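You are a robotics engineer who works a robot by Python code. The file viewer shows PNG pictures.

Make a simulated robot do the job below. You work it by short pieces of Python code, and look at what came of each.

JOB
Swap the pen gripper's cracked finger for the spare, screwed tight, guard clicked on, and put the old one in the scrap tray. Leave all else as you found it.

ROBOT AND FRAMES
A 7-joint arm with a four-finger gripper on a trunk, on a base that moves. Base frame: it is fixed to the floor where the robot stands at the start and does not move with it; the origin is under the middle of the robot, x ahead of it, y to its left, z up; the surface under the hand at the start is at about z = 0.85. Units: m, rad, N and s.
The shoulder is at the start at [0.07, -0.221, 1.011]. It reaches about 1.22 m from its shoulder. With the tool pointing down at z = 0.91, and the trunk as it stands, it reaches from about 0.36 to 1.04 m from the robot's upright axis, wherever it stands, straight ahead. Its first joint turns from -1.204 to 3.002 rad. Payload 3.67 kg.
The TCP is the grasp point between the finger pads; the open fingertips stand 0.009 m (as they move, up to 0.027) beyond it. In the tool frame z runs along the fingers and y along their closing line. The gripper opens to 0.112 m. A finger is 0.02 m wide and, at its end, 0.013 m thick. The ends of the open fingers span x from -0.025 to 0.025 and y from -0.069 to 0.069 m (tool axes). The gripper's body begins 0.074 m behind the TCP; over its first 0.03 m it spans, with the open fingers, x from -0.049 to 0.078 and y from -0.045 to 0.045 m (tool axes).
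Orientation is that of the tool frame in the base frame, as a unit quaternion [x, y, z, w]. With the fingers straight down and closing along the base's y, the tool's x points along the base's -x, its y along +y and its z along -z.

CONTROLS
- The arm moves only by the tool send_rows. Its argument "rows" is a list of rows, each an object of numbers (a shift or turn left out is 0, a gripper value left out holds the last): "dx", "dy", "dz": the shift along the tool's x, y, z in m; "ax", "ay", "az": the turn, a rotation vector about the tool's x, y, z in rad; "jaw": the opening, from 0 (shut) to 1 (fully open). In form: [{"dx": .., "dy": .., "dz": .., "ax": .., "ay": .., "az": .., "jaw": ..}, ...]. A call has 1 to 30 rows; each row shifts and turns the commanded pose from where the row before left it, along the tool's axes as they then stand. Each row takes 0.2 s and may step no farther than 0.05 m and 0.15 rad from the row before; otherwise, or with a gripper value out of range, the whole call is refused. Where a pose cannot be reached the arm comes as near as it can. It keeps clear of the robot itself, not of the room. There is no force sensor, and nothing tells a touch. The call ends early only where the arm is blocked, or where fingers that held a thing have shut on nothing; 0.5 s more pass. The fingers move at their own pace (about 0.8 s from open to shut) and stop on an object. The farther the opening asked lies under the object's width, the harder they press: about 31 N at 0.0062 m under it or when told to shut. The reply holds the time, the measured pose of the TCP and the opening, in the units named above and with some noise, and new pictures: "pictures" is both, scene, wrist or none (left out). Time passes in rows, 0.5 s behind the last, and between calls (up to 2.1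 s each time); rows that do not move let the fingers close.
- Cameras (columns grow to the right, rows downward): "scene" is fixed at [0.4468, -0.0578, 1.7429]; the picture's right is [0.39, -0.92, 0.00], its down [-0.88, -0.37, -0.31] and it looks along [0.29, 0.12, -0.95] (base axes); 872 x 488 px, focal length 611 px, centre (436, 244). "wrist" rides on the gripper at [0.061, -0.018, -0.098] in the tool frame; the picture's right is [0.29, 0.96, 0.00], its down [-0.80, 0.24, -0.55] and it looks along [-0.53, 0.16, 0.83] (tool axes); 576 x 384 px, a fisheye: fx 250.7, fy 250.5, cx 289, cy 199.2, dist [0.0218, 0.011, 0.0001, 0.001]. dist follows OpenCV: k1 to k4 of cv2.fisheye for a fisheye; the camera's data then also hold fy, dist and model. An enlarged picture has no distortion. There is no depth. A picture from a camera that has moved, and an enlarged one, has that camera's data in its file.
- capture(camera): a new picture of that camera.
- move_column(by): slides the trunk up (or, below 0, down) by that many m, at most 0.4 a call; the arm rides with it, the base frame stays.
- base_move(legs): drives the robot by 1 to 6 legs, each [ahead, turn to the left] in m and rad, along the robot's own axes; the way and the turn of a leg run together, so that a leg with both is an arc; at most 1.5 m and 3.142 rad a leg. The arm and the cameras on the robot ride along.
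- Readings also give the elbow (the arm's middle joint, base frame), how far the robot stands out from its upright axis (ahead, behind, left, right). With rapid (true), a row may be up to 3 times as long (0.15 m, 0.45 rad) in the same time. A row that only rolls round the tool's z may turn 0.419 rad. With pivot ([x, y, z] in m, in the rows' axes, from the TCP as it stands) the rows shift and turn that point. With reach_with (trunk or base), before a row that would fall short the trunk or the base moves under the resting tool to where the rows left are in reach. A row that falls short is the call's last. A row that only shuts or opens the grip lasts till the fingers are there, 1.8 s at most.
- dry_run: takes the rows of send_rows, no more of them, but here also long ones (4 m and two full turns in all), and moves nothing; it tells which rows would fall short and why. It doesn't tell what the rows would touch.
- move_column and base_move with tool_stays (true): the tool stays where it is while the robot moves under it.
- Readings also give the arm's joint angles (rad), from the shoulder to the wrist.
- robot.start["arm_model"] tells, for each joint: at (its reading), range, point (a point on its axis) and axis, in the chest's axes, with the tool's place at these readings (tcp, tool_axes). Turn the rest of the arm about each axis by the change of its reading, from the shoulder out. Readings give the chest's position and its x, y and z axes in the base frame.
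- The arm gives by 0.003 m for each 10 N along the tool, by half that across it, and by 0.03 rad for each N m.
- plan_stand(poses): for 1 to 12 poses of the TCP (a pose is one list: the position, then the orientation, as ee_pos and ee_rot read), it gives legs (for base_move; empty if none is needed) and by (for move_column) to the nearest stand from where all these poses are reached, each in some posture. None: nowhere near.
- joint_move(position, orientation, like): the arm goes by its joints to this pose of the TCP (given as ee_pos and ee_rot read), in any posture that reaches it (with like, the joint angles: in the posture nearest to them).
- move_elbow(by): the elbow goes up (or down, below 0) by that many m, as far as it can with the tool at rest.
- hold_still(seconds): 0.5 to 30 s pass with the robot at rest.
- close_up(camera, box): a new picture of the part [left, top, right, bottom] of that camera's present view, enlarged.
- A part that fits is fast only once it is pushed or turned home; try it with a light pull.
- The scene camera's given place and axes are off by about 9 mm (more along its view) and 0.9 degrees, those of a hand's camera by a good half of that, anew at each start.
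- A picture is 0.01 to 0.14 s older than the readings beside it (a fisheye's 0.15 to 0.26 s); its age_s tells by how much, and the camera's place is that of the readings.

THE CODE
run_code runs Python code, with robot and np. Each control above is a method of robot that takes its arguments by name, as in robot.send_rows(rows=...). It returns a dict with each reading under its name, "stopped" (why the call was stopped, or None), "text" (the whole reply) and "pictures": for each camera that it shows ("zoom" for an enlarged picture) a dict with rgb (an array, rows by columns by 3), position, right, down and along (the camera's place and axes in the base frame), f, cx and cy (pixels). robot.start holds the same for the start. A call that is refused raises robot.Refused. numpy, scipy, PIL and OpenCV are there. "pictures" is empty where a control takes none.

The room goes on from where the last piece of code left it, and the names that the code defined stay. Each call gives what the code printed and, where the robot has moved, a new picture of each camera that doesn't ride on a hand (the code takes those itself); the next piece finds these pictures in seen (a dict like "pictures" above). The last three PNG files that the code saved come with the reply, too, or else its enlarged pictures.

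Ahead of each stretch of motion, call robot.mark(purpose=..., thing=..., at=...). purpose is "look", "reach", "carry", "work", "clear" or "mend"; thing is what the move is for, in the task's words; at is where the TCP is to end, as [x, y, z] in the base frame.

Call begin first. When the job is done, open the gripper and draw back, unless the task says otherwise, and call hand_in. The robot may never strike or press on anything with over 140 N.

Request:
begin()

```text
The code runs in /workdir/runs/start0.
time_s: 0.0
ee_pos: [0.5204, 0.1384, 1.1802]
ee_rot: [0.001, 1.0, 0.001, 0.0]
finger_gap: 0.1121
joint angles: [2.96, -0.009, 0.763, 1.754, -0.126, -1.253, 0.794]
elbow: [0.1902, -0.1921, 1.5175]
trunk travel left (down, up): [-0.459, 0.381]
robot x, y, heading: [0.0033, 0.0006, 0.002]
stands out: [0.584, 0.28, 0.3, 0.302]
chest position: [0.0002, -0.0001, 1.0103]
chest axes: [[1.0, 0.0, -0.0001], [0.0, 1.0, 0.0001], [0.0001, -0.0001, 1.0]]
at 0 s; pictures: scene
```

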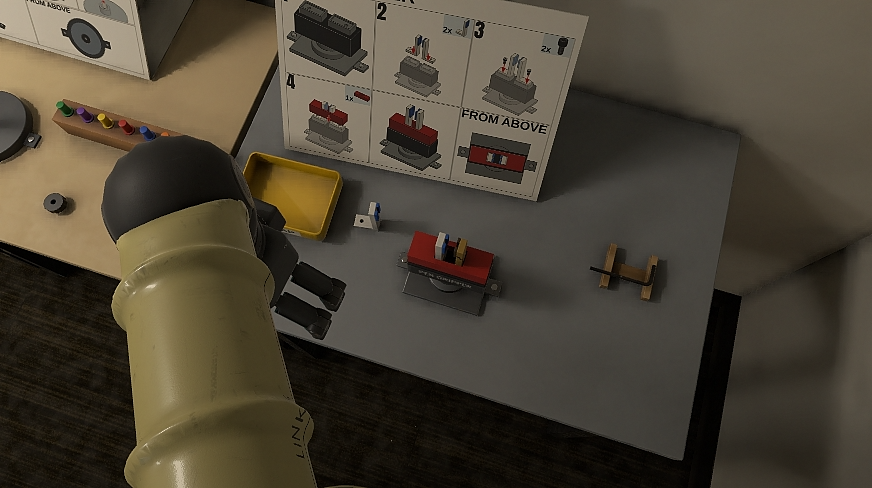

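```python
from PIL import Image
import json
print({k:(v if k not in('pictures',) else list(v)) for k,v in robot.start.items()})
def save(p,name):
    Image.fromarray(np.asarray(p['rgb']).astype('uint8')).save(name)
def zoom(cam,box,name):
    r=robot.close_up(camera=cam,box=box); p=r['pictures']['zoom']; save(p,name); return p
z1=zoom('scene',[270,0,600,210],'a.png')
z2=zoom('scene',[385,215,520,325],'b.png')
z3=zoom('scene',[570,225,680,310],'c.png')
print({k:v for k,v in z2.items() if k!='rgb'}, z2['rgb'].shape)
```

```text
{'stopped': None, 'text': 'time_s: 0.0\nee_pos: [0.5204, 0.1384, 1.1802]\nee_rot: [0.001, 1.0, 0.001, 0.0]\nfinger_gap: 0.1121\njoint angles: [2.96, -0.009, 0.763, 1.754, -0.126, -1.253, 0.794]\nelbow: [0.1902, -0.1921, 1.5175]\ntrunk travel left (down, up): [-0.459, 0.381]\nrobot x, y, heading: [0.0033, 0.0006, 0.002]\nstands out: [0.584, 0.28, 0.3, 0.302]\nchest position: [0.0002, -0.0001, 1.0103]\nchest axes: [[1.0, 0.0, -0.0001], [0.0, 1.0, 0.0001], [0.0001, -0.0001, 1.0]]', 'time_s': 0.0, 'ee_pos': [0.5204, 0.1384, 1.1802], 'ee_rot': [0.001, 1.0, 0.001, 0.0], 'finger_gap': 0.1121, 'joint angles': [2.96, -0.009, 0.763, 1.754, -0.126, -1.253, 0.794], 'elbow': [0.1902, -0.1921, 1.5175], 'trunk travel left (down, up)': [-0.459, 0.381], 'robot x, y, heading': [0.0033, 0.0006, 0.002], 'stands out': [0.584, 0.28, 0.3, 0.302], 'chest position': [0.0002, -0.0001, 1.0103], 'chest axes': [[1.0, 0.0, -0.0001], [0.0, 1.0, 0.0001], [0.0001, -0.0001, 1.0]], 'pictures': ['scene', 'wrist'], 'arm_model': {'at': [2.96008, -0.00803, 0.76341, 1.75371, -0.12566, -1.2528, 0.795], 'range': [[-1.15192, 2.96706], [-0.40143, 2.56563], [-2.56563, 2.56563], [0.03491, 2.51327], [-2.86234, 2.86234], [-2.00713, 2.00713], [-3.00197, 3.00197]], 'point': [[0.0699, -0.136, 0.0001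], [0.0699, -0.2213, 0.0001], [0.098, -0.2201, 0.1536], [0.1897, -0.1918, 0.5066], [0.303, -0.0827, 0.493], [0.5201, 0.1387, 0.391], [0.5201, 0.1387, 0.336]], 'axis': [[0.0, -1.0, 0.0001], [0.9836, 0.0, -0.1805], [0.1805, 0.0082, 0.9835], [-0.6811, 0.7225, 0.1189], [0.665, 0.6783, -0.3126], [0.7141, -0.7, 0.0002], [0.0002, 0.0, -1.0]], 'slides': [False, False, False, False, False, False, False], 'tcp': [0.5201, 0.1387, 0.1695], 'tool_axes': [[-1.0, -0.0004, -0.0002], [-0.0004, 1.0, 0.0], [0.0002, 0.0, -1.0]]}}
{'position': array([ 0.4468, -0.0578,  1.7429]), 'right': array([ 0.3855, -0.9227,  0.    ]), 'down': array([-0.8774, -0.3666, -0.3093]), 'along': array([ 0.2854,  0.1192, -0.951 ]), 'f': 2711.1, 'cx': 362.8, 'cy': 128.7, 'age_s': 0.032} (488, 872, 3)
at 0 s; pictures: a.png, b.png, c.png
```

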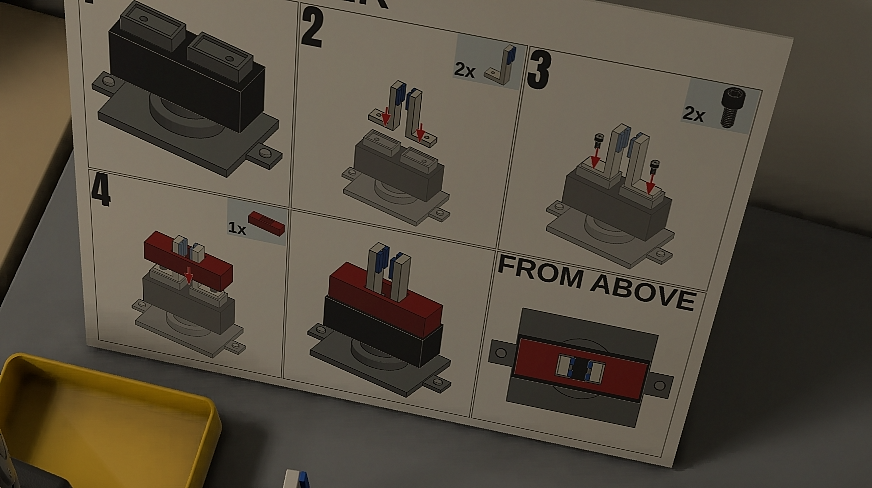

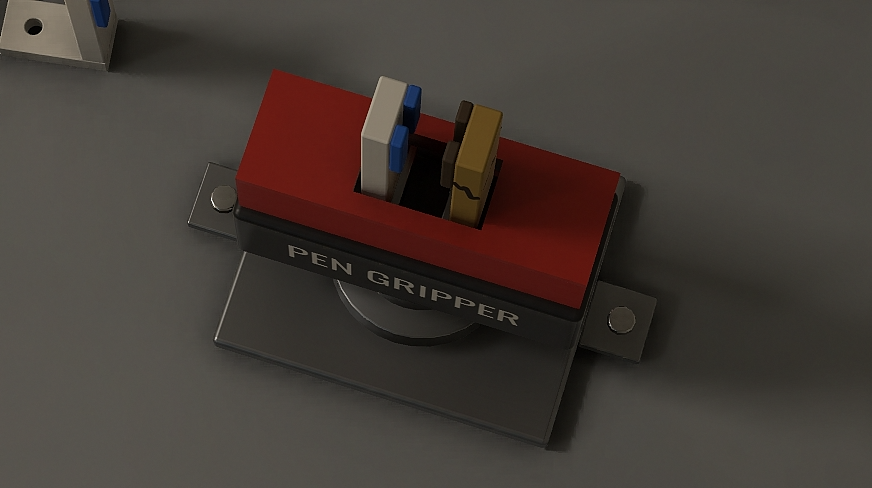

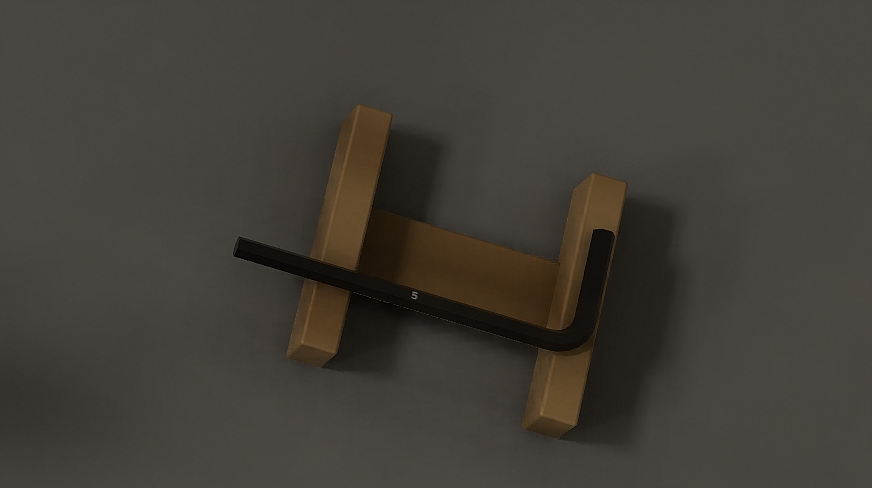

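```python
def bright(p,name,g=0.6,gain=1.0):
    a=np.asarray(p['rgb']).astype(float)/255
    Image.fromarray((np.clip((a*gain)**g,0,1)*255).astype('uint8')).save(name)
def zoom(cam,box,name,g=0.65,gain=1.2):
    r=robot.close_up(camera=cam,box=box); p=r['pictures']['zoom']; bright(p,name,g,gain); return p
za=zoom('scene',[280,0,380,80],'a.png')
zb=zoom('scene',[385,10,485,105],'b.png')
zc=zoom('scene',[470,25,585,120],'c.png')
```

```text
at 0 s; pictures: a.png, b.png, c.png
```

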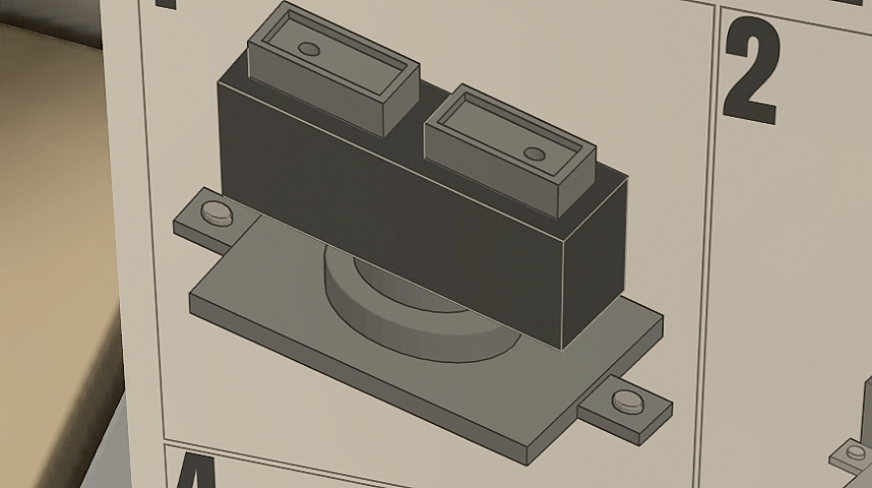

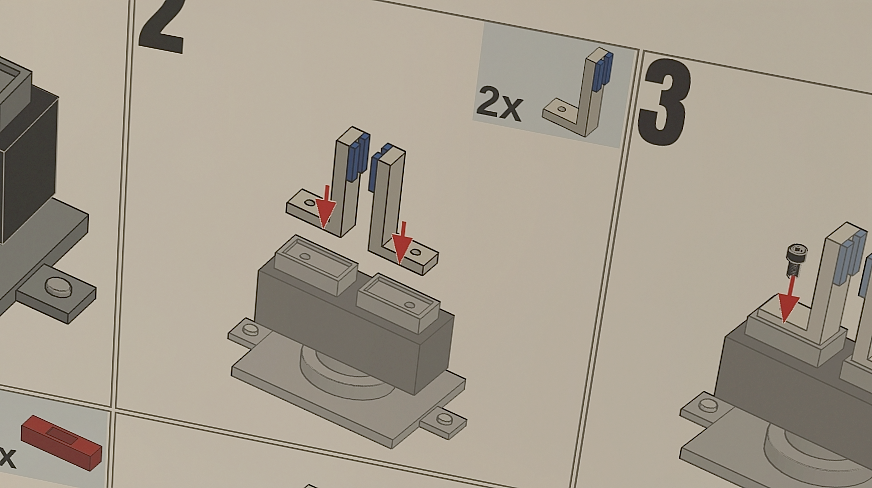

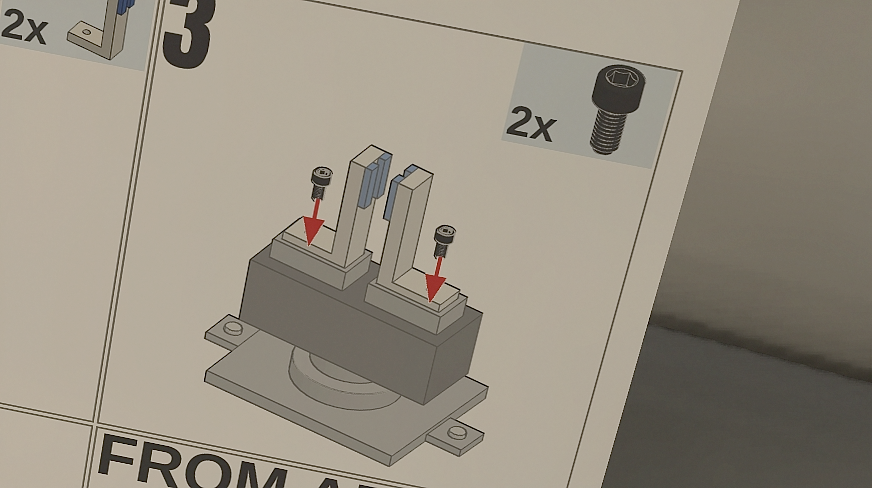

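```python
za=zoom('scene',[285,80,455,175],'a.png')
zb=zoom('scene',[445,120,555,190],'b.png')
zs=zoom('scene',[325,185,415,250],'c.png')
```

```text
at 0 s; pictures: a.png, b.png, c.png
```

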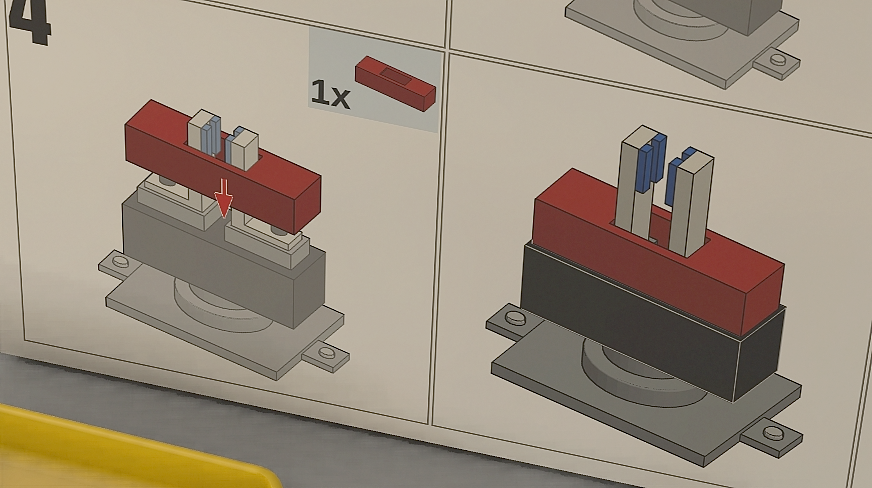

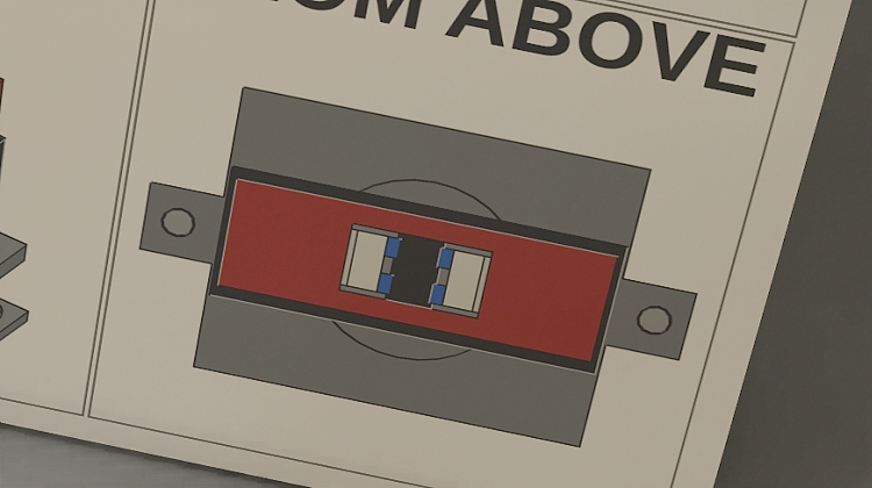

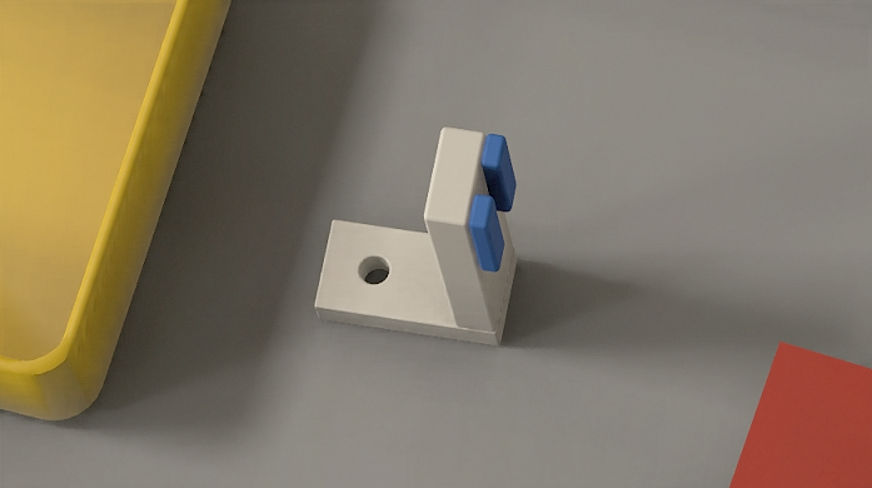

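```python
r=robot.capture(camera='wrist'); w0=r['pictures']['wrist']; bright(w0,'a.png')
print({k:v for k,v in w0.items() if k!='rgb'})
zt=zoom('scene',[230,135,400,260],'b.png')
zg=zoom('scene',[250,230,400,350],'c.png')
```

```text
{'position': array([0.4586, 0.1193, 1.2779]), 'right': array([-2.883e-01,  9.575e-01, -2.000e-04]), 'down': array([0.7973, 0.2401, 0.5537]), 'along': array([ 0.5302,  0.1595, -0.8328]), 'f': 250.7, 'cx': 289.0, 'cy': 199.2, 'fy': 250.5, 'dist': array([0.0218, 0.011 , 0.0001, 0.001 ]), 'model': 'fisheye', 'age_s': 0.174}
at 0 s; pictures: a.png, b.png, c.png
```

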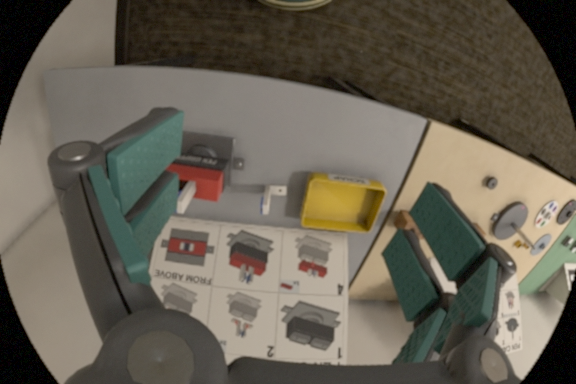

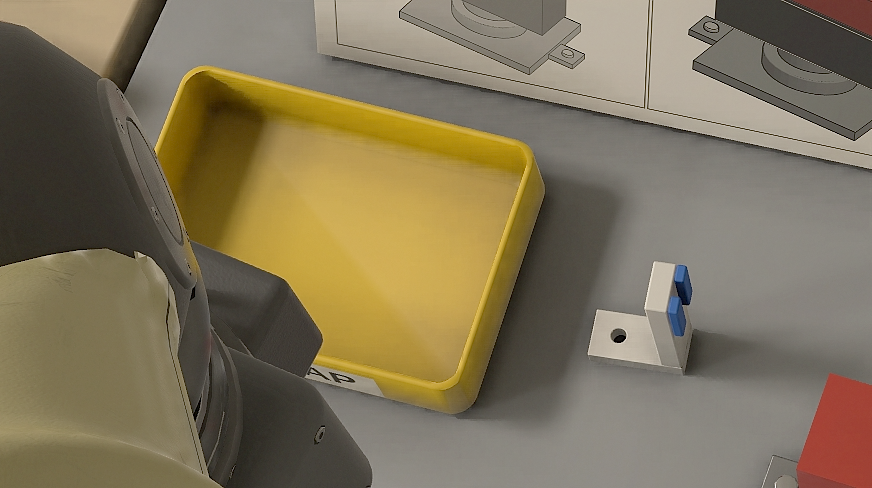

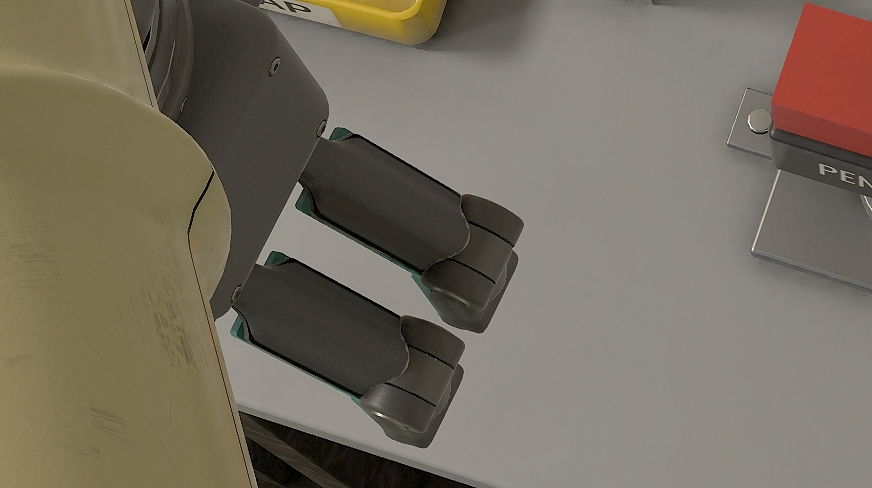

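```python
wa=zoom('wrist',[165,120,305,225],'a.png')
print({k:v for k,v in wa.items() if k!='rgb'}, wa['rgb'].shape)
wb=zoom('wrist',[250,150,400,250],'b.png')
s1=zoom('scene',[380,225,525,320],'c.png')
print({k:v for k,v in s1.items() if k!='rgb'})
def ray(p,u,v):
    if p.get('model')=='fisheye':
        import cv2
        K=np.array([[p['f'],0,p['cx']],[0,p['fy'],p['cy']],[0,0,1]])
        x,y=cv2.fisheye.undistortPoints(np.array([[[u,v]]],float),K,np.array(p['dist']))[0,0]
    else:
        x=(u-p['cx'])/p['f']; y=(v-p['cy'])/p['f']
    d=np.array(p['along'])+x*np.array(p['right'])+y*np.array(p['down'])
    return np.array(p['position']),d/np.linalg.norm(d)
def onz(p,u,v,z):
    o,d=ray(p,u,v); return o+d*(z-o[2])/d[2]
def tri(obs):
    A=np.zeros((3,3));b=np.zeros(3);rs=[ray(*o) for o in obs]
    for o,d in rs:
        M=np.eye(3)-np.outer(d,d);A+=M;b+=M@o
    X=np.linalg.solve(A,b)
    return X,[np.linalg.norm(np.cross(X-o,d)) for o,d in rs]
np.set_printoptions(precision=4,suppress=True,linewidth=150)
S0=robot.start['pictures']['scene']
for n,uv in dict(tabBR=(682,459),tabTR=(740,133),tabBL=(280,333),sheetL=(285,150),sheetR=(537,201),spare=(366,222),base_fl=(402,292),base_fr=(479,315),restL=(607,266),restR=(649,279)).items():
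    print(n,onz(S0,*uv,0.85))
```

```text
{'position': array([0.4586, 0.1193, 1.2779]), 'right': array([-2.883e-01,  9.575e-01, -2.000e-04]), 'down': array([0.7973, 0.2401, 0.5537]), 'along': array([ 0.5302,  0.1595, -0.8328]), 'f': 928.3, 'cx': 514.6, 'cy': 400.5, 'age_s': 0.174} (576, 576, 3)
{'position': array([ 0.4468, -0.0578,  1.7429]), 'right': array([ 0.3855, -0.9227,  0.    ]), 'down': array([-0.8774, -0.3666, -0.3093]), 'along': array([ 0.2854,  0.1192, -0.951 ]), 'f': 3139.2, 'cx': 351.2, 'cy': 97.6, 'age_s': 0.032}
tabBR [ 0.5579 -0.379   0.85  ]
tabTR [ 1.082  -0.3304  0.85  ]
tabBL [0.4999 0.2123 0.85  ]
sheetL [0.7681 0.3411 0.85  ]
sheetR [ 0.8416 -0.065   0.85  ]
spare [0.706  0.1684 0.85  ]
base_fl [0.6254 0.072  0.85  ]
base_fr [ 0.6373 -0.0472  0.85  ]
restL [ 0.7825 -0.199   0.85  ]
restR [ 0.7874 -0.2637  0.85  ]
at 0 s; pictures: a.png, b.png, c.png
```

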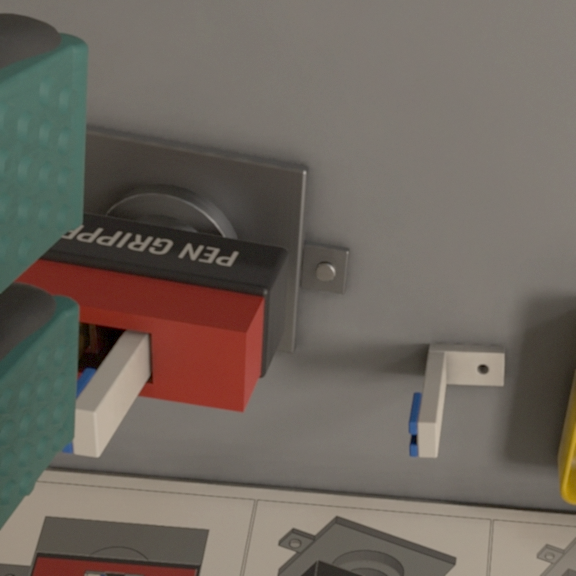

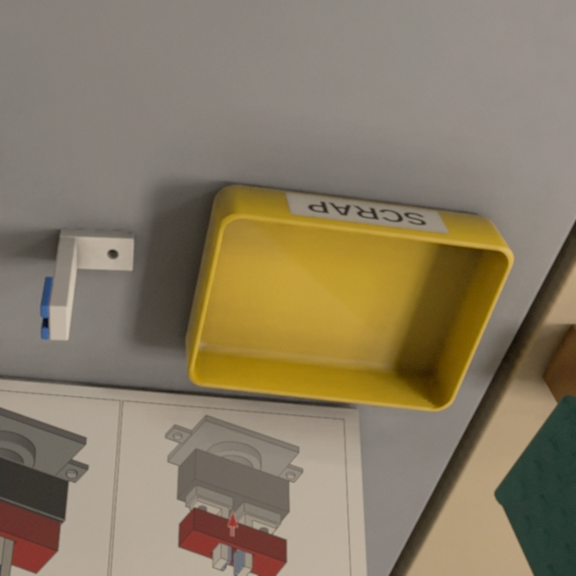

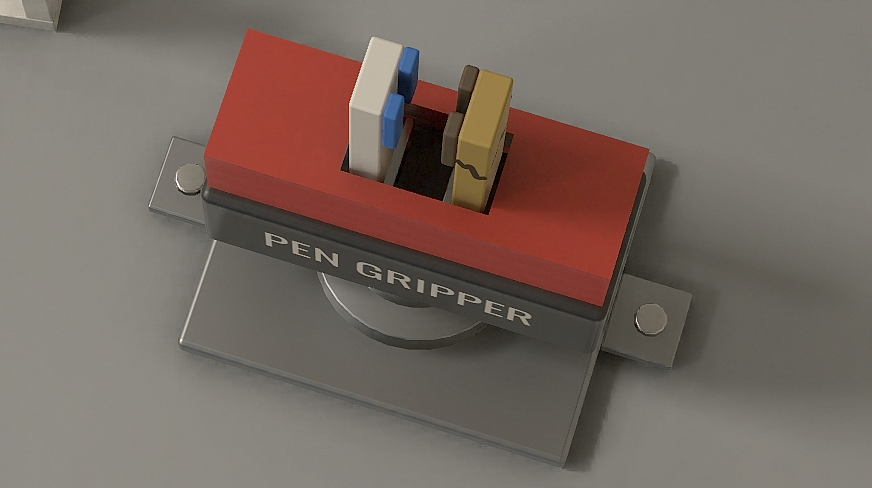

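```python
for n,o in dict(gFL=[(s1,205,150),(wa,252,332)],gBL=[(s1,250,29),(wa,243,409)],bolt=[(s1,189,177),(wa,326,272)],plate=[(s1,180,343),(wa,306,170)],
 wfFL=[(s1,350,99),(wa,96,409)],wfBL=[(s1,372,37),(wa,99,455)],hole=[(zs,374,270),(wa,483,369)],spFL=[(zs,426,218),(wa,438,423)],spBL=[(zs,443,128),(wa,436,456)],
 gFLb=[(s1,208,186),(wa,264,294)]).items():
    print(n,*tri(o))
for z in (0.93,0.94,0.95):
    c=[onz(s1,*uv,z) for uv in [(205,150),(250,29),(649,149),(612,278)]]
    print(z,np.array(c),np.mean(c,0),np.linalg.norm(c[0]-c[1]),np.linalg.norm(c[1]-c[2]),np.degrees(np.arctan2(*(c[1]-c[2])[[1,0]])))
k1=zoom('scene',[580,235,670,305],'a.png',0.55,1.5)
print({k:v for k,v in k1.items() if k!='rgb'})
```

```text
gFL [0.6543 0.0712 0.9653] [np.float64(0.0027227122406550974), np.float64(0.002722712240655288)]
gBL [0.6878 0.0731 0.9699] [np.float64(0.002877345266109985), np.float64(0.0028773452661101373)]
bolt [0.6692 0.0871 0.8736] [np.float64(0.002633186961940177), np.float64(0.002633186961940235)]
plate [0.6238 0.0696 0.8699] [np.float64(0.00208242788457369), np.float64(0.0020824278845738174)]
wfFL [0.6644 0.0342 1.0207] [np.float64(0.0018414354856537026), np.float64(0.001841435485653696)]
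wfBL [0.6811 0.0361 1.0229] [np.float64(0.0029443872784436567), np.float64(0.0029443872784436576)]
hole [0.6993 0.1722 0.875 ] [np.float64(0.0035885549482773996), np.float64(0.0035885549482774105)]
spFL [0.6946 0.1516 0.9374] [np.float64(0.0039219345136006075), np.float64(0.003921934513600443)]
spBL [0.7114 0.1553 0.9396] [np.float64(0.003529605099430136), np.float64(0.0035296050994301754)]
gFLb [0.6518 0.0701 0.9397] [np.float64(0.002124080944787858), np.float64(0.0021240809447878486)]
0.93 [[ 0.6617  0.0749  0.93  ]
 [ 0.6983  0.0773  0.93  ]
 [ 0.7083 -0.036   0.93  ]
 [ 0.6708 -0.0398  0.93  ]] [0.6848 0.0191 0.93  ] 0.03666828717186827 0.113745603659159 95.06044506574366
0.94 [[ 0.6591  0.0732  0.94  ]
 [ 0.6952  0.0757  0.94  ]
 [ 0.7051 -0.0362  0.94  ]
 [ 0.6681 -0.04    0.94  ]] [0.6819 0.0182 0.94  ] 0.036217207246023994 0.11234634663296689 95.06044506574374
0.95 [[ 0.6564  0.0716  0.95  ]
 [ 0.6921  0.074   0.95  ]
 [ 0.7019 -0.0365  0.95  ]
 [ 0.6653 -0.0402  0.95  ]] [0.6789 0.0172 0.95  ] 0.03576612732017995 0.11094708960677474 95.06044506574376
{'position': array([ 0.4468, -0.0578,  1.7429]), 'right': array([ 0.3855, -0.9227,  0.    ]), 'down': array([-0.8774, -0.3666, -0.3093]), 'along': array([ 0.2854,  0.1192, -0.951 ]), 'f': 4260.4, 'cx': -881.6, 'cy': 62.7, 'age_s': 0.032}
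at 0 s; pictures: a.png
```

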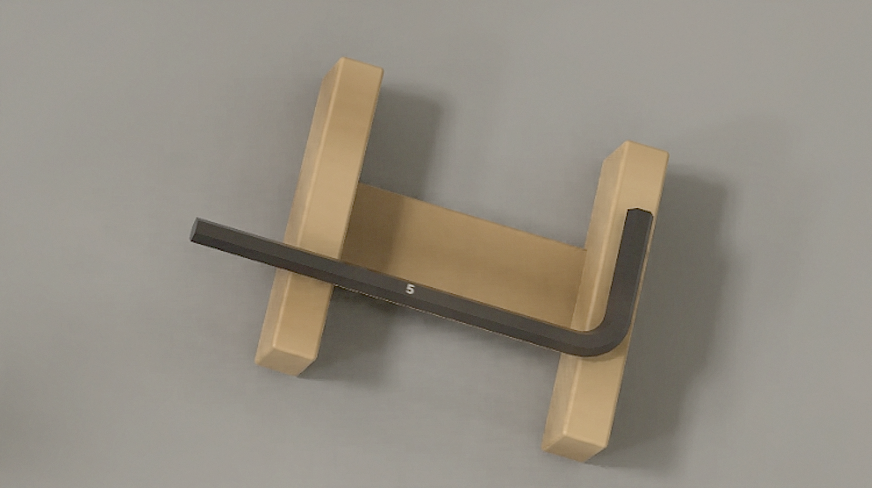

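```python
from scipy.spatial.transform import Rotation as Rot, Slerp
import cv2
print({k:v for k,v in robot.start['pictures']['wrist'].items() if k!='rgb'})
for i in range(3):
    r=robot.capture(camera='wrist'); print({k:v for k,v in r.items() if k!='pictures'}); print({k:v for k,v in r['pictures']['wrist'].items() if k in('position','right','along')})
def Rdown(psi):
    a=np.radians(psi); x=np.array([np.cos(a),np.sin(a),0]); z=np.array([0,0,-1.]); return np.column_stack([x,np.cross(z,x),z])
class C: pass
C.P=np.array([0.5203,0.1386,1.18]); C.R=Rdown(180); C.jaw=1.0
def mkrow(P0,R0,P1,R1,jaw=None):
    d=R0.T@(P1-P0); a=Rot.from_matrix(R0.T@R1).as_rotvec()
    r=dict(dx=d[0],dy=d[1],dz=d[2],ax=a[0],ay=a[1],az=a[2]); r={k:float(v) for k,v in r.items() if abs(v)>1e-9}
    if jaw is not None: r['jaw']=float(jaw)
    if not r: r={'dx':0.0}
    return r
r=robot.dry_run(rows=[mkrow(C.P,C.R,np.array([0.68,0.017,1.06]),Rdown(275)),{'dz':0.1}]); print(r)
f1=zoom('wrist',[40,90,240,290],'a.png'); f2=zoom('wrist',[350,160,550,360],'b.png')
```

```text
{'position': array([0.4586, 0.1193, 1.2779]), 'right': array([-0.2883,  0.9575, -0.0002]), 'down': array([0.7973, 0.2401, 0.5537]), 'along': array([ 0.5302,  0.1595, -0.8328]), 'f': 250.7, 'cx': 289.0, 'cy': 199.2, 'fy': 250.5, 'dist': array([0.0218, 0.011 , 0.0001, 0.001 ]), 'model': 'fisheye', 'age_s': 0.174}
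{'stopped': None, 'text': 'taken', 'taken': ''}
{'position': array([0.4586, 0.1193, 1.2779]), 'right': array([-0.2883,  0.9575, -0.0002]), 'along': array([ 0.5302,  0.1595, -0.8328])}
{'stopped': None, 'text': 'taken', 'taken': ''}
{'position': array([0.4586, 0.1193, 1.2779]), 'right': array([-0.2883,  0.9575, -0.0002]), 'along': array([ 0.5302,  0.1595, -0.8328])}
{'stopped': None, 'text': 'taken', 'taken': ''}
{'position': array([0.4586, 0.1193, 1.2779]), 'right': array([-0.2883,  0.9575, -0.0002]), 'along': array([ 0.5302,  0.1595, -0.8328])}
{'stopped': None, 'text': 'every row is in reach', 'every row is in reach': '', 'pictures': {}}
at 0 s; pictures: scene, a.png, b.png
```

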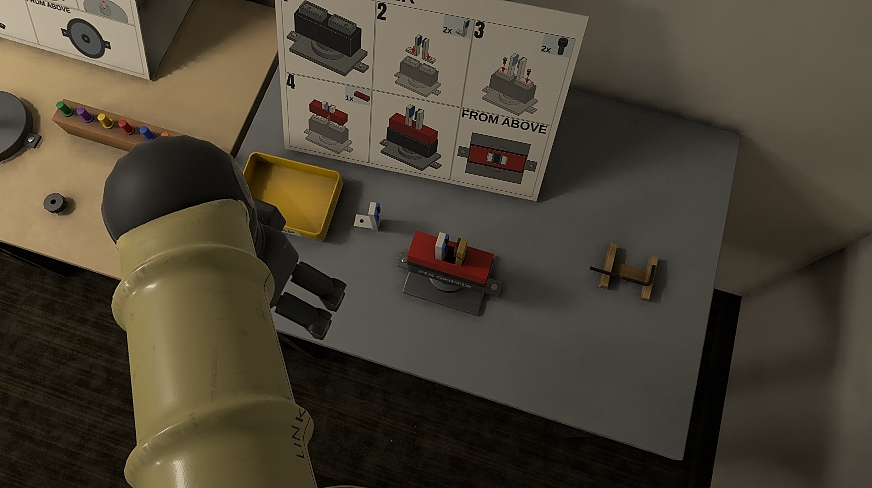

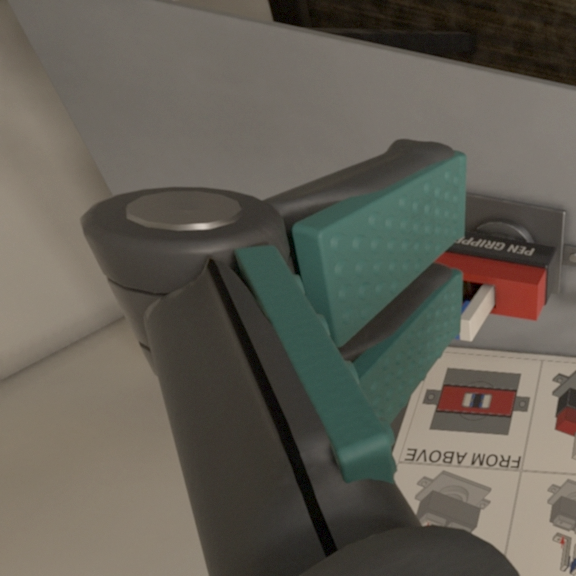

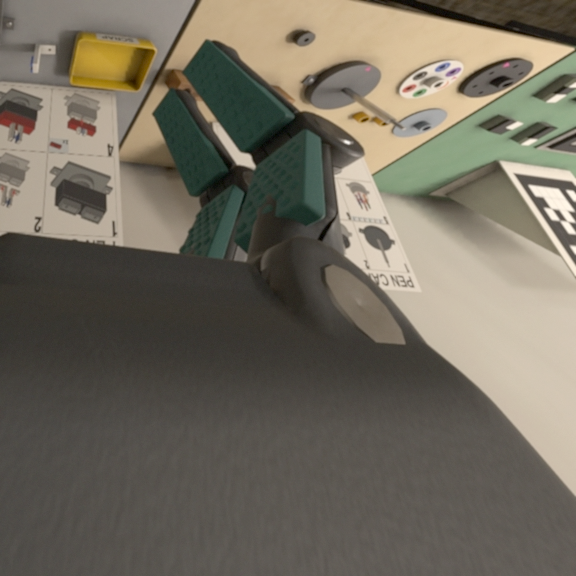

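```python
f1=zoom('wrist',[130,100,220,190],'a.png'); f2=zoom('wrist',[375,175,455,255],'b.png')
def proj(p,X):
    X=np.atleast_2d(X); d=X-np.array(p['position'])
    c=np.column_stack([d@np.array(p['right']),d@np.array(p['down']),d@np.array(p['along'])])
    if p.get('model')=='fisheye':
        r=np.hypot(c[:,0],c[:,1]); th=np.arctan2(r,c[:,2]); k=p['dist']
        td=th*(1+k[0]*th**2+k[1]*th**4+k[2]*th**6+k[3]*th**8)
        return np.column_stack([p['cx']+p['f']*td*c[:,0]/r,p['cy']+p['fy']*td*c[:,1]/r])
    return np.column_stack([p['cx']+p['f']*c[:,0]/c[:,2],p['cy']+p['f']*c[:,1]/c[:,2]])
for p,y in ((f1,-.056),(f2,.056)):
    print(p['f'],proj(p,[C.P+C.R@np.array([x,y,0.009]) for x in (.025,.005,-.005,-.025)]))
sp6=zoom('scene',[335,195,405,240],'c.png')
```

```text
1182.8 [[382.7235 147.5151]
 [371.8156 355.8911]
 [367.0936 446.0985]
 [358.8126 604.292 ]]
1355.5 [[208.9957  52.2933]
 [ 93.3814 227.9497]
 [ 42.3153 305.5361]
 [-48.7662 443.9192]]
at 0 s; pictures: a.png, b.png, c.png
```

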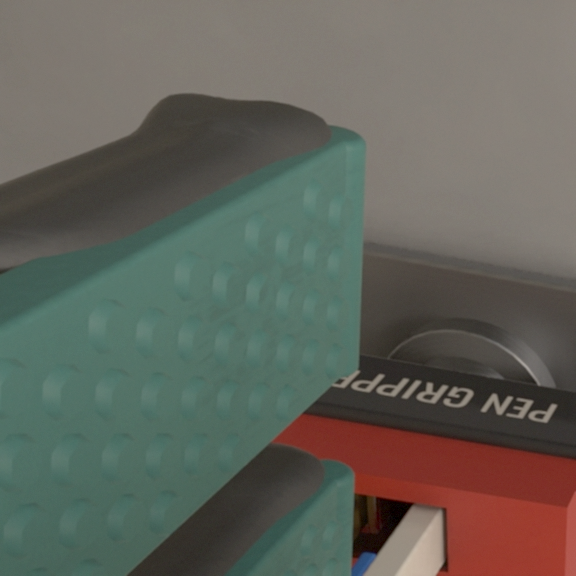

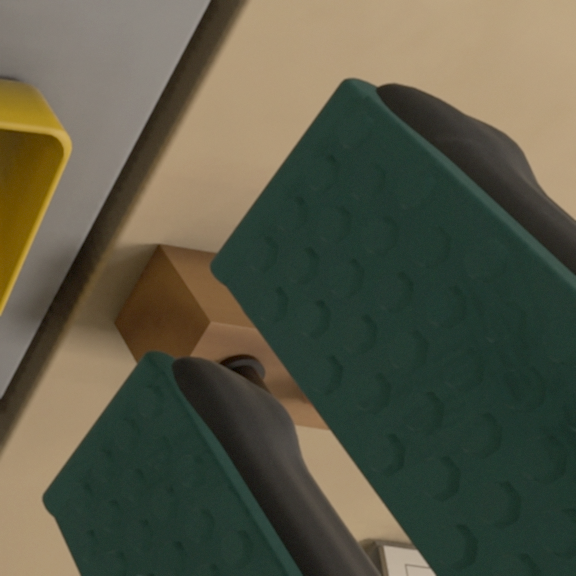

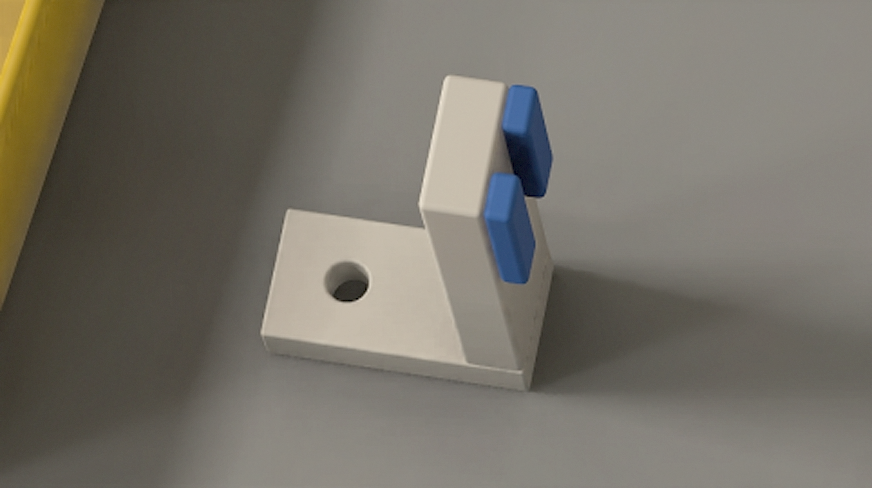

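```python
LOG=[]
def plan(wps,v=0.035,w=0.14,sm=3):
    # wps: list of (P,R,jaw[,v]); returns smoothed poses
    P,R,j=C.P,C.R,C.jaw; seq=[]
    for wp in wps:
        P1=P if wp[0] is None else np.array(wp[0],float); R1=R if wp[1] is None else wp[1]; j1=j if wp[2] is None else wp[2]
        vv=wp[3] if len(wp)>3 else v
        a=Rot.from_matrix(R.T@R1).as_rotvec()
        n=max(1,int(np.ceil(max(np.linalg.norm(P1-P)/vv,np.linalg.norm(a)/w)-1e-9)))
        for i in range(1,n+1):
            t=i/n; seq.append((P+(P1-P)*t,R@Rot.from_rotvec(a*t).as_matrix(),j+(j1-j)*t))
        P,R,j=P1,R1,j1
    if sm>1:
        s=[(C.P,C.R,C.jaw)]*(sm-1)+seq+[seq[-1]]*(sm-1); seq=[]
        for i in range(len(s)-sm+1):
            q=s[i:i+sm]
            seq.append((np.mean([x[0] for x in q],0),Rot.from_matrix([x[1] for x in q]).mean().as_matrix(),float(np.clip(np.mean([x[2] for x in q]),0,1))))
    return seq
def rows_of(seq):
    P,R,j=C.P,C.R,C.jaw; rows=[]
    for P1,R1,j1 in seq:
        rows.append(mkrow(P,R,P1,R1,j1 if abs(j1-j)>1e-9 else None)); P,R,j=P1,R1,j1
    return rows
def report(r,tag=''):
    C.r=r; C.mP=np.array(r['ee_pos']); C.mR=Rot.from_quat(r['ee_rot']).as_matrix()
    e=Rot.from_matrix(C.mR@C.R.T).as_rotvec()
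    LOG.append((C.P.copy(),C.R.copy(),{k:v for k,v in r.items() if k!='pictures'}))
    print(tag,'t',r['time_s'],'pos',C.mP,'err mm',np.round((C.mP-C.P)*1e3,1),'rot mrad',np.round(e*1e3,0),'gap',r['finger_gap'],'q',r['joint angles'],'STOP '+r['text'] if r['stopped'] else '')
def run(seq,tag='',**kw):
    while seq:
        part,seq=seq[:30],seq[30:]
        r=robot.send_rows(rows=rows_of(part),**kw)
        C.P,C.R,C.jaw=part[-1]
        report(r,tag)
        if r['stopped']: raise RuntimeError(r['stopped'])
    return r
def go(wps,tag='',**kw): return run(plan(wps,**kw),tag)
def dry(wps):
    P,R=C.P,C.R; rows=[]
    for wp in wps:
        P1=P if wp[0] is None else np.array(wp[0],float); R1=R if wp[1] is None else wp[1]
        rows.append(mkrow(P,R,P1,R1)); P,R=P1,R1
    return robot.dry_run(rows=rows)['text']
PICS={}
def keep(name,p,cam):
    p=dict(p); p['cam']=cam; p['P']=C.P.copy(); p['R']=C.R.copy(); p['log']=len(LOG)-1; PICS[name]=p; return p
LOG.append((C.P.copy(),C.R.copy(),{k:v for k,v in robot.start.items() if k!='pictures'}))
for n in ('wa','wb','f1','f2','w0'): keep(n,globals()[n],'wrist')
for n in ('s1','zs','k1','sp6','zt'): keep(n,globals()[n],'scene')
def wcap(name,file=None):
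    p=robot.capture(camera='wrist')['pictures']['wrist']
    if file: bright(p,file)
    return keep(name,p,'wrist')
def wz(name,X,half,file,g=0.65,gain=1.2):
    p=robot.capture(camera='wrist')['pictures']['wrist']; u,v=proj(p,X)[0]
    box=[int(max(0,u-half)),int(max(0,v-half)),int(min(576,u+half)),int(min(384,v+half))]
    return keep(name,zoom('wrist',box,file,g,gain),'wrist')
def sz(name,X,half,file,g=0.6,gain=1.4):
    u,v=proj(S0,X)[0]
    return keep(name,zoom('scene',[int(u-half*1.5),int(v-half),int(u+half*1.5),int(v+half)],file,g,gain),'scene')
robot.mark(purpose='reach',thing='guard',at=[0.68,0.017,0.955])
seq=plan([([0.68,0.017,1.06],Rdown(275),0.62)])
print(len(seq))
run(seq[:6]); rest=seq[6:]
wcap('w1','a.png'); wz('w1g',[0.68,0.017,0.92],65,'b.png'); wz('w1s',[0.70,0.16,0.88],35,'c.png')
print({k:v for k,v in PICS['w1'].items() if k!='rgb'})
```

```text
14
 t 1.7 pos [0.587  0.0884 1.1309] err mm [0.2 0.5 0.9] rot mrad [0. 0. 3.] gap 0.0947 q [2.67, 0.208, 0.935, 1.763, -0.517, -1.281, 0.319] 
{'position': array([0.5505, 0.0357, 1.2288]), 'right': array([-0.8334,  0.5527,  0.0016]), 'down': array([0.4609, 0.6932, 0.5541]), 'along': array([ 0.3051,  0.4625, -0.8325]), 'f': 250.7, 'cx': 289.0, 'cy': 199.2, 'fy': 250.5, 'dist': array([0.0218, 0.011 , 0.0001, 0.001 ]), 'model': 'fisheye', 'age_s': 0.175, 'cam': 'wrist', 'P': array([0.5868, 0.0879, 1.13  ]), 'R': array([[-0.7707, -0.6372,  0.    ],
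       [-0.6372,  0.7707,  0.    ],
       [-0.    ,  0.    , -1.    ]]), 'log': 1}
at 2 s; pictures: scene, a.png, b.png, c.png
```

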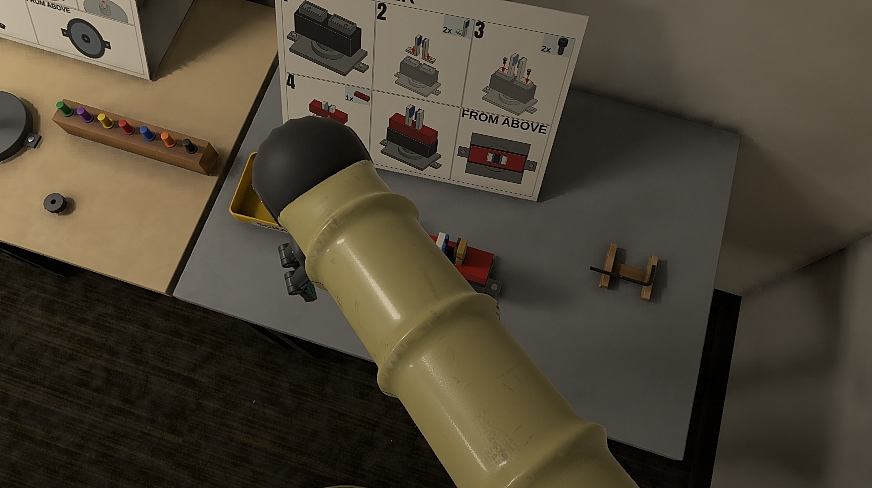

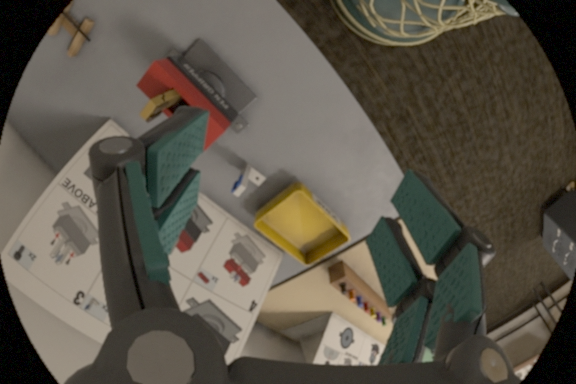

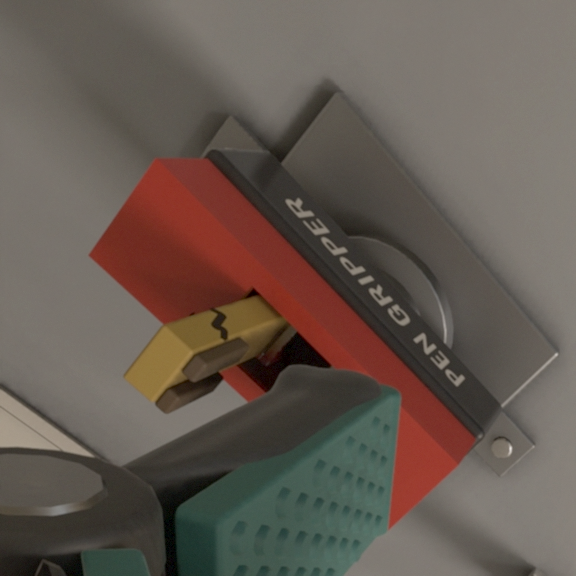

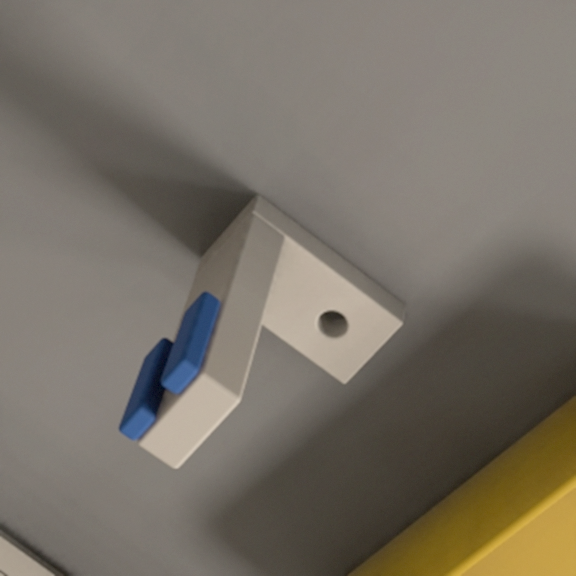

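```python
keep('w1k',zoom('wrist',[40,2,104,62],'c.png'),'wrist')
run(rest)
wcap('w2','a.png'); wz('w2g',[0.68,0.005,0.92],75,'b.png')
for n in('w0','w1','w2'):
    p=PICS[n]; l=LOG[p['log']][2]; mR=Rot.from_quat(l['ee_rot']).as_matrix()
    print(mR.T@(p['position']-np.array(l['ee_pos'])), mR.T@p['right'],mR.T@p['along'], p['R'].T@(p['position']-p['P']),p['R'].T@p['right'],p['R'].T@p['along'])
```

```text
t 3.8 pos [0.6798 0.0158 1.0602] err mm [-0.2 -1.2  0.2] rot mrad [ 0. -3.  6.] gap 0.0701 q [2.393, 0.374, 1.04, 1.721, -0.836, -1.353, -0.609] 
[ 0.0618 -0.019  -0.0977] [0.2902 0.9569 0.0021] [-0.5299  0.1589  0.8331] [ 0.0617 -0.0193 -0.0979] [0.2883 0.9575 0.0002] [-0.5302  0.1595  0.8328]
[ 0.0618 -0.0172 -0.0979] [ 0.287   0.9579 -0.0016] [-0.5304  0.1603  0.8325] [ 0.0613 -0.0171 -0.0988] [ 0.2901  0.957  -0.0016] [-0.5298  0.162   0.8325]
[ 0.0602 -0.0182 -0.0979] [0.2874 0.9578 0.0006] [-0.5325  0.1593  0.8314] [ 0.0612 -0.018  -0.0982] [0.2933 0.956  0.0033] [-0.5314  0.1602  0.8319]
at 4 s; pictures: scene, c.png, a.png, b.png
```

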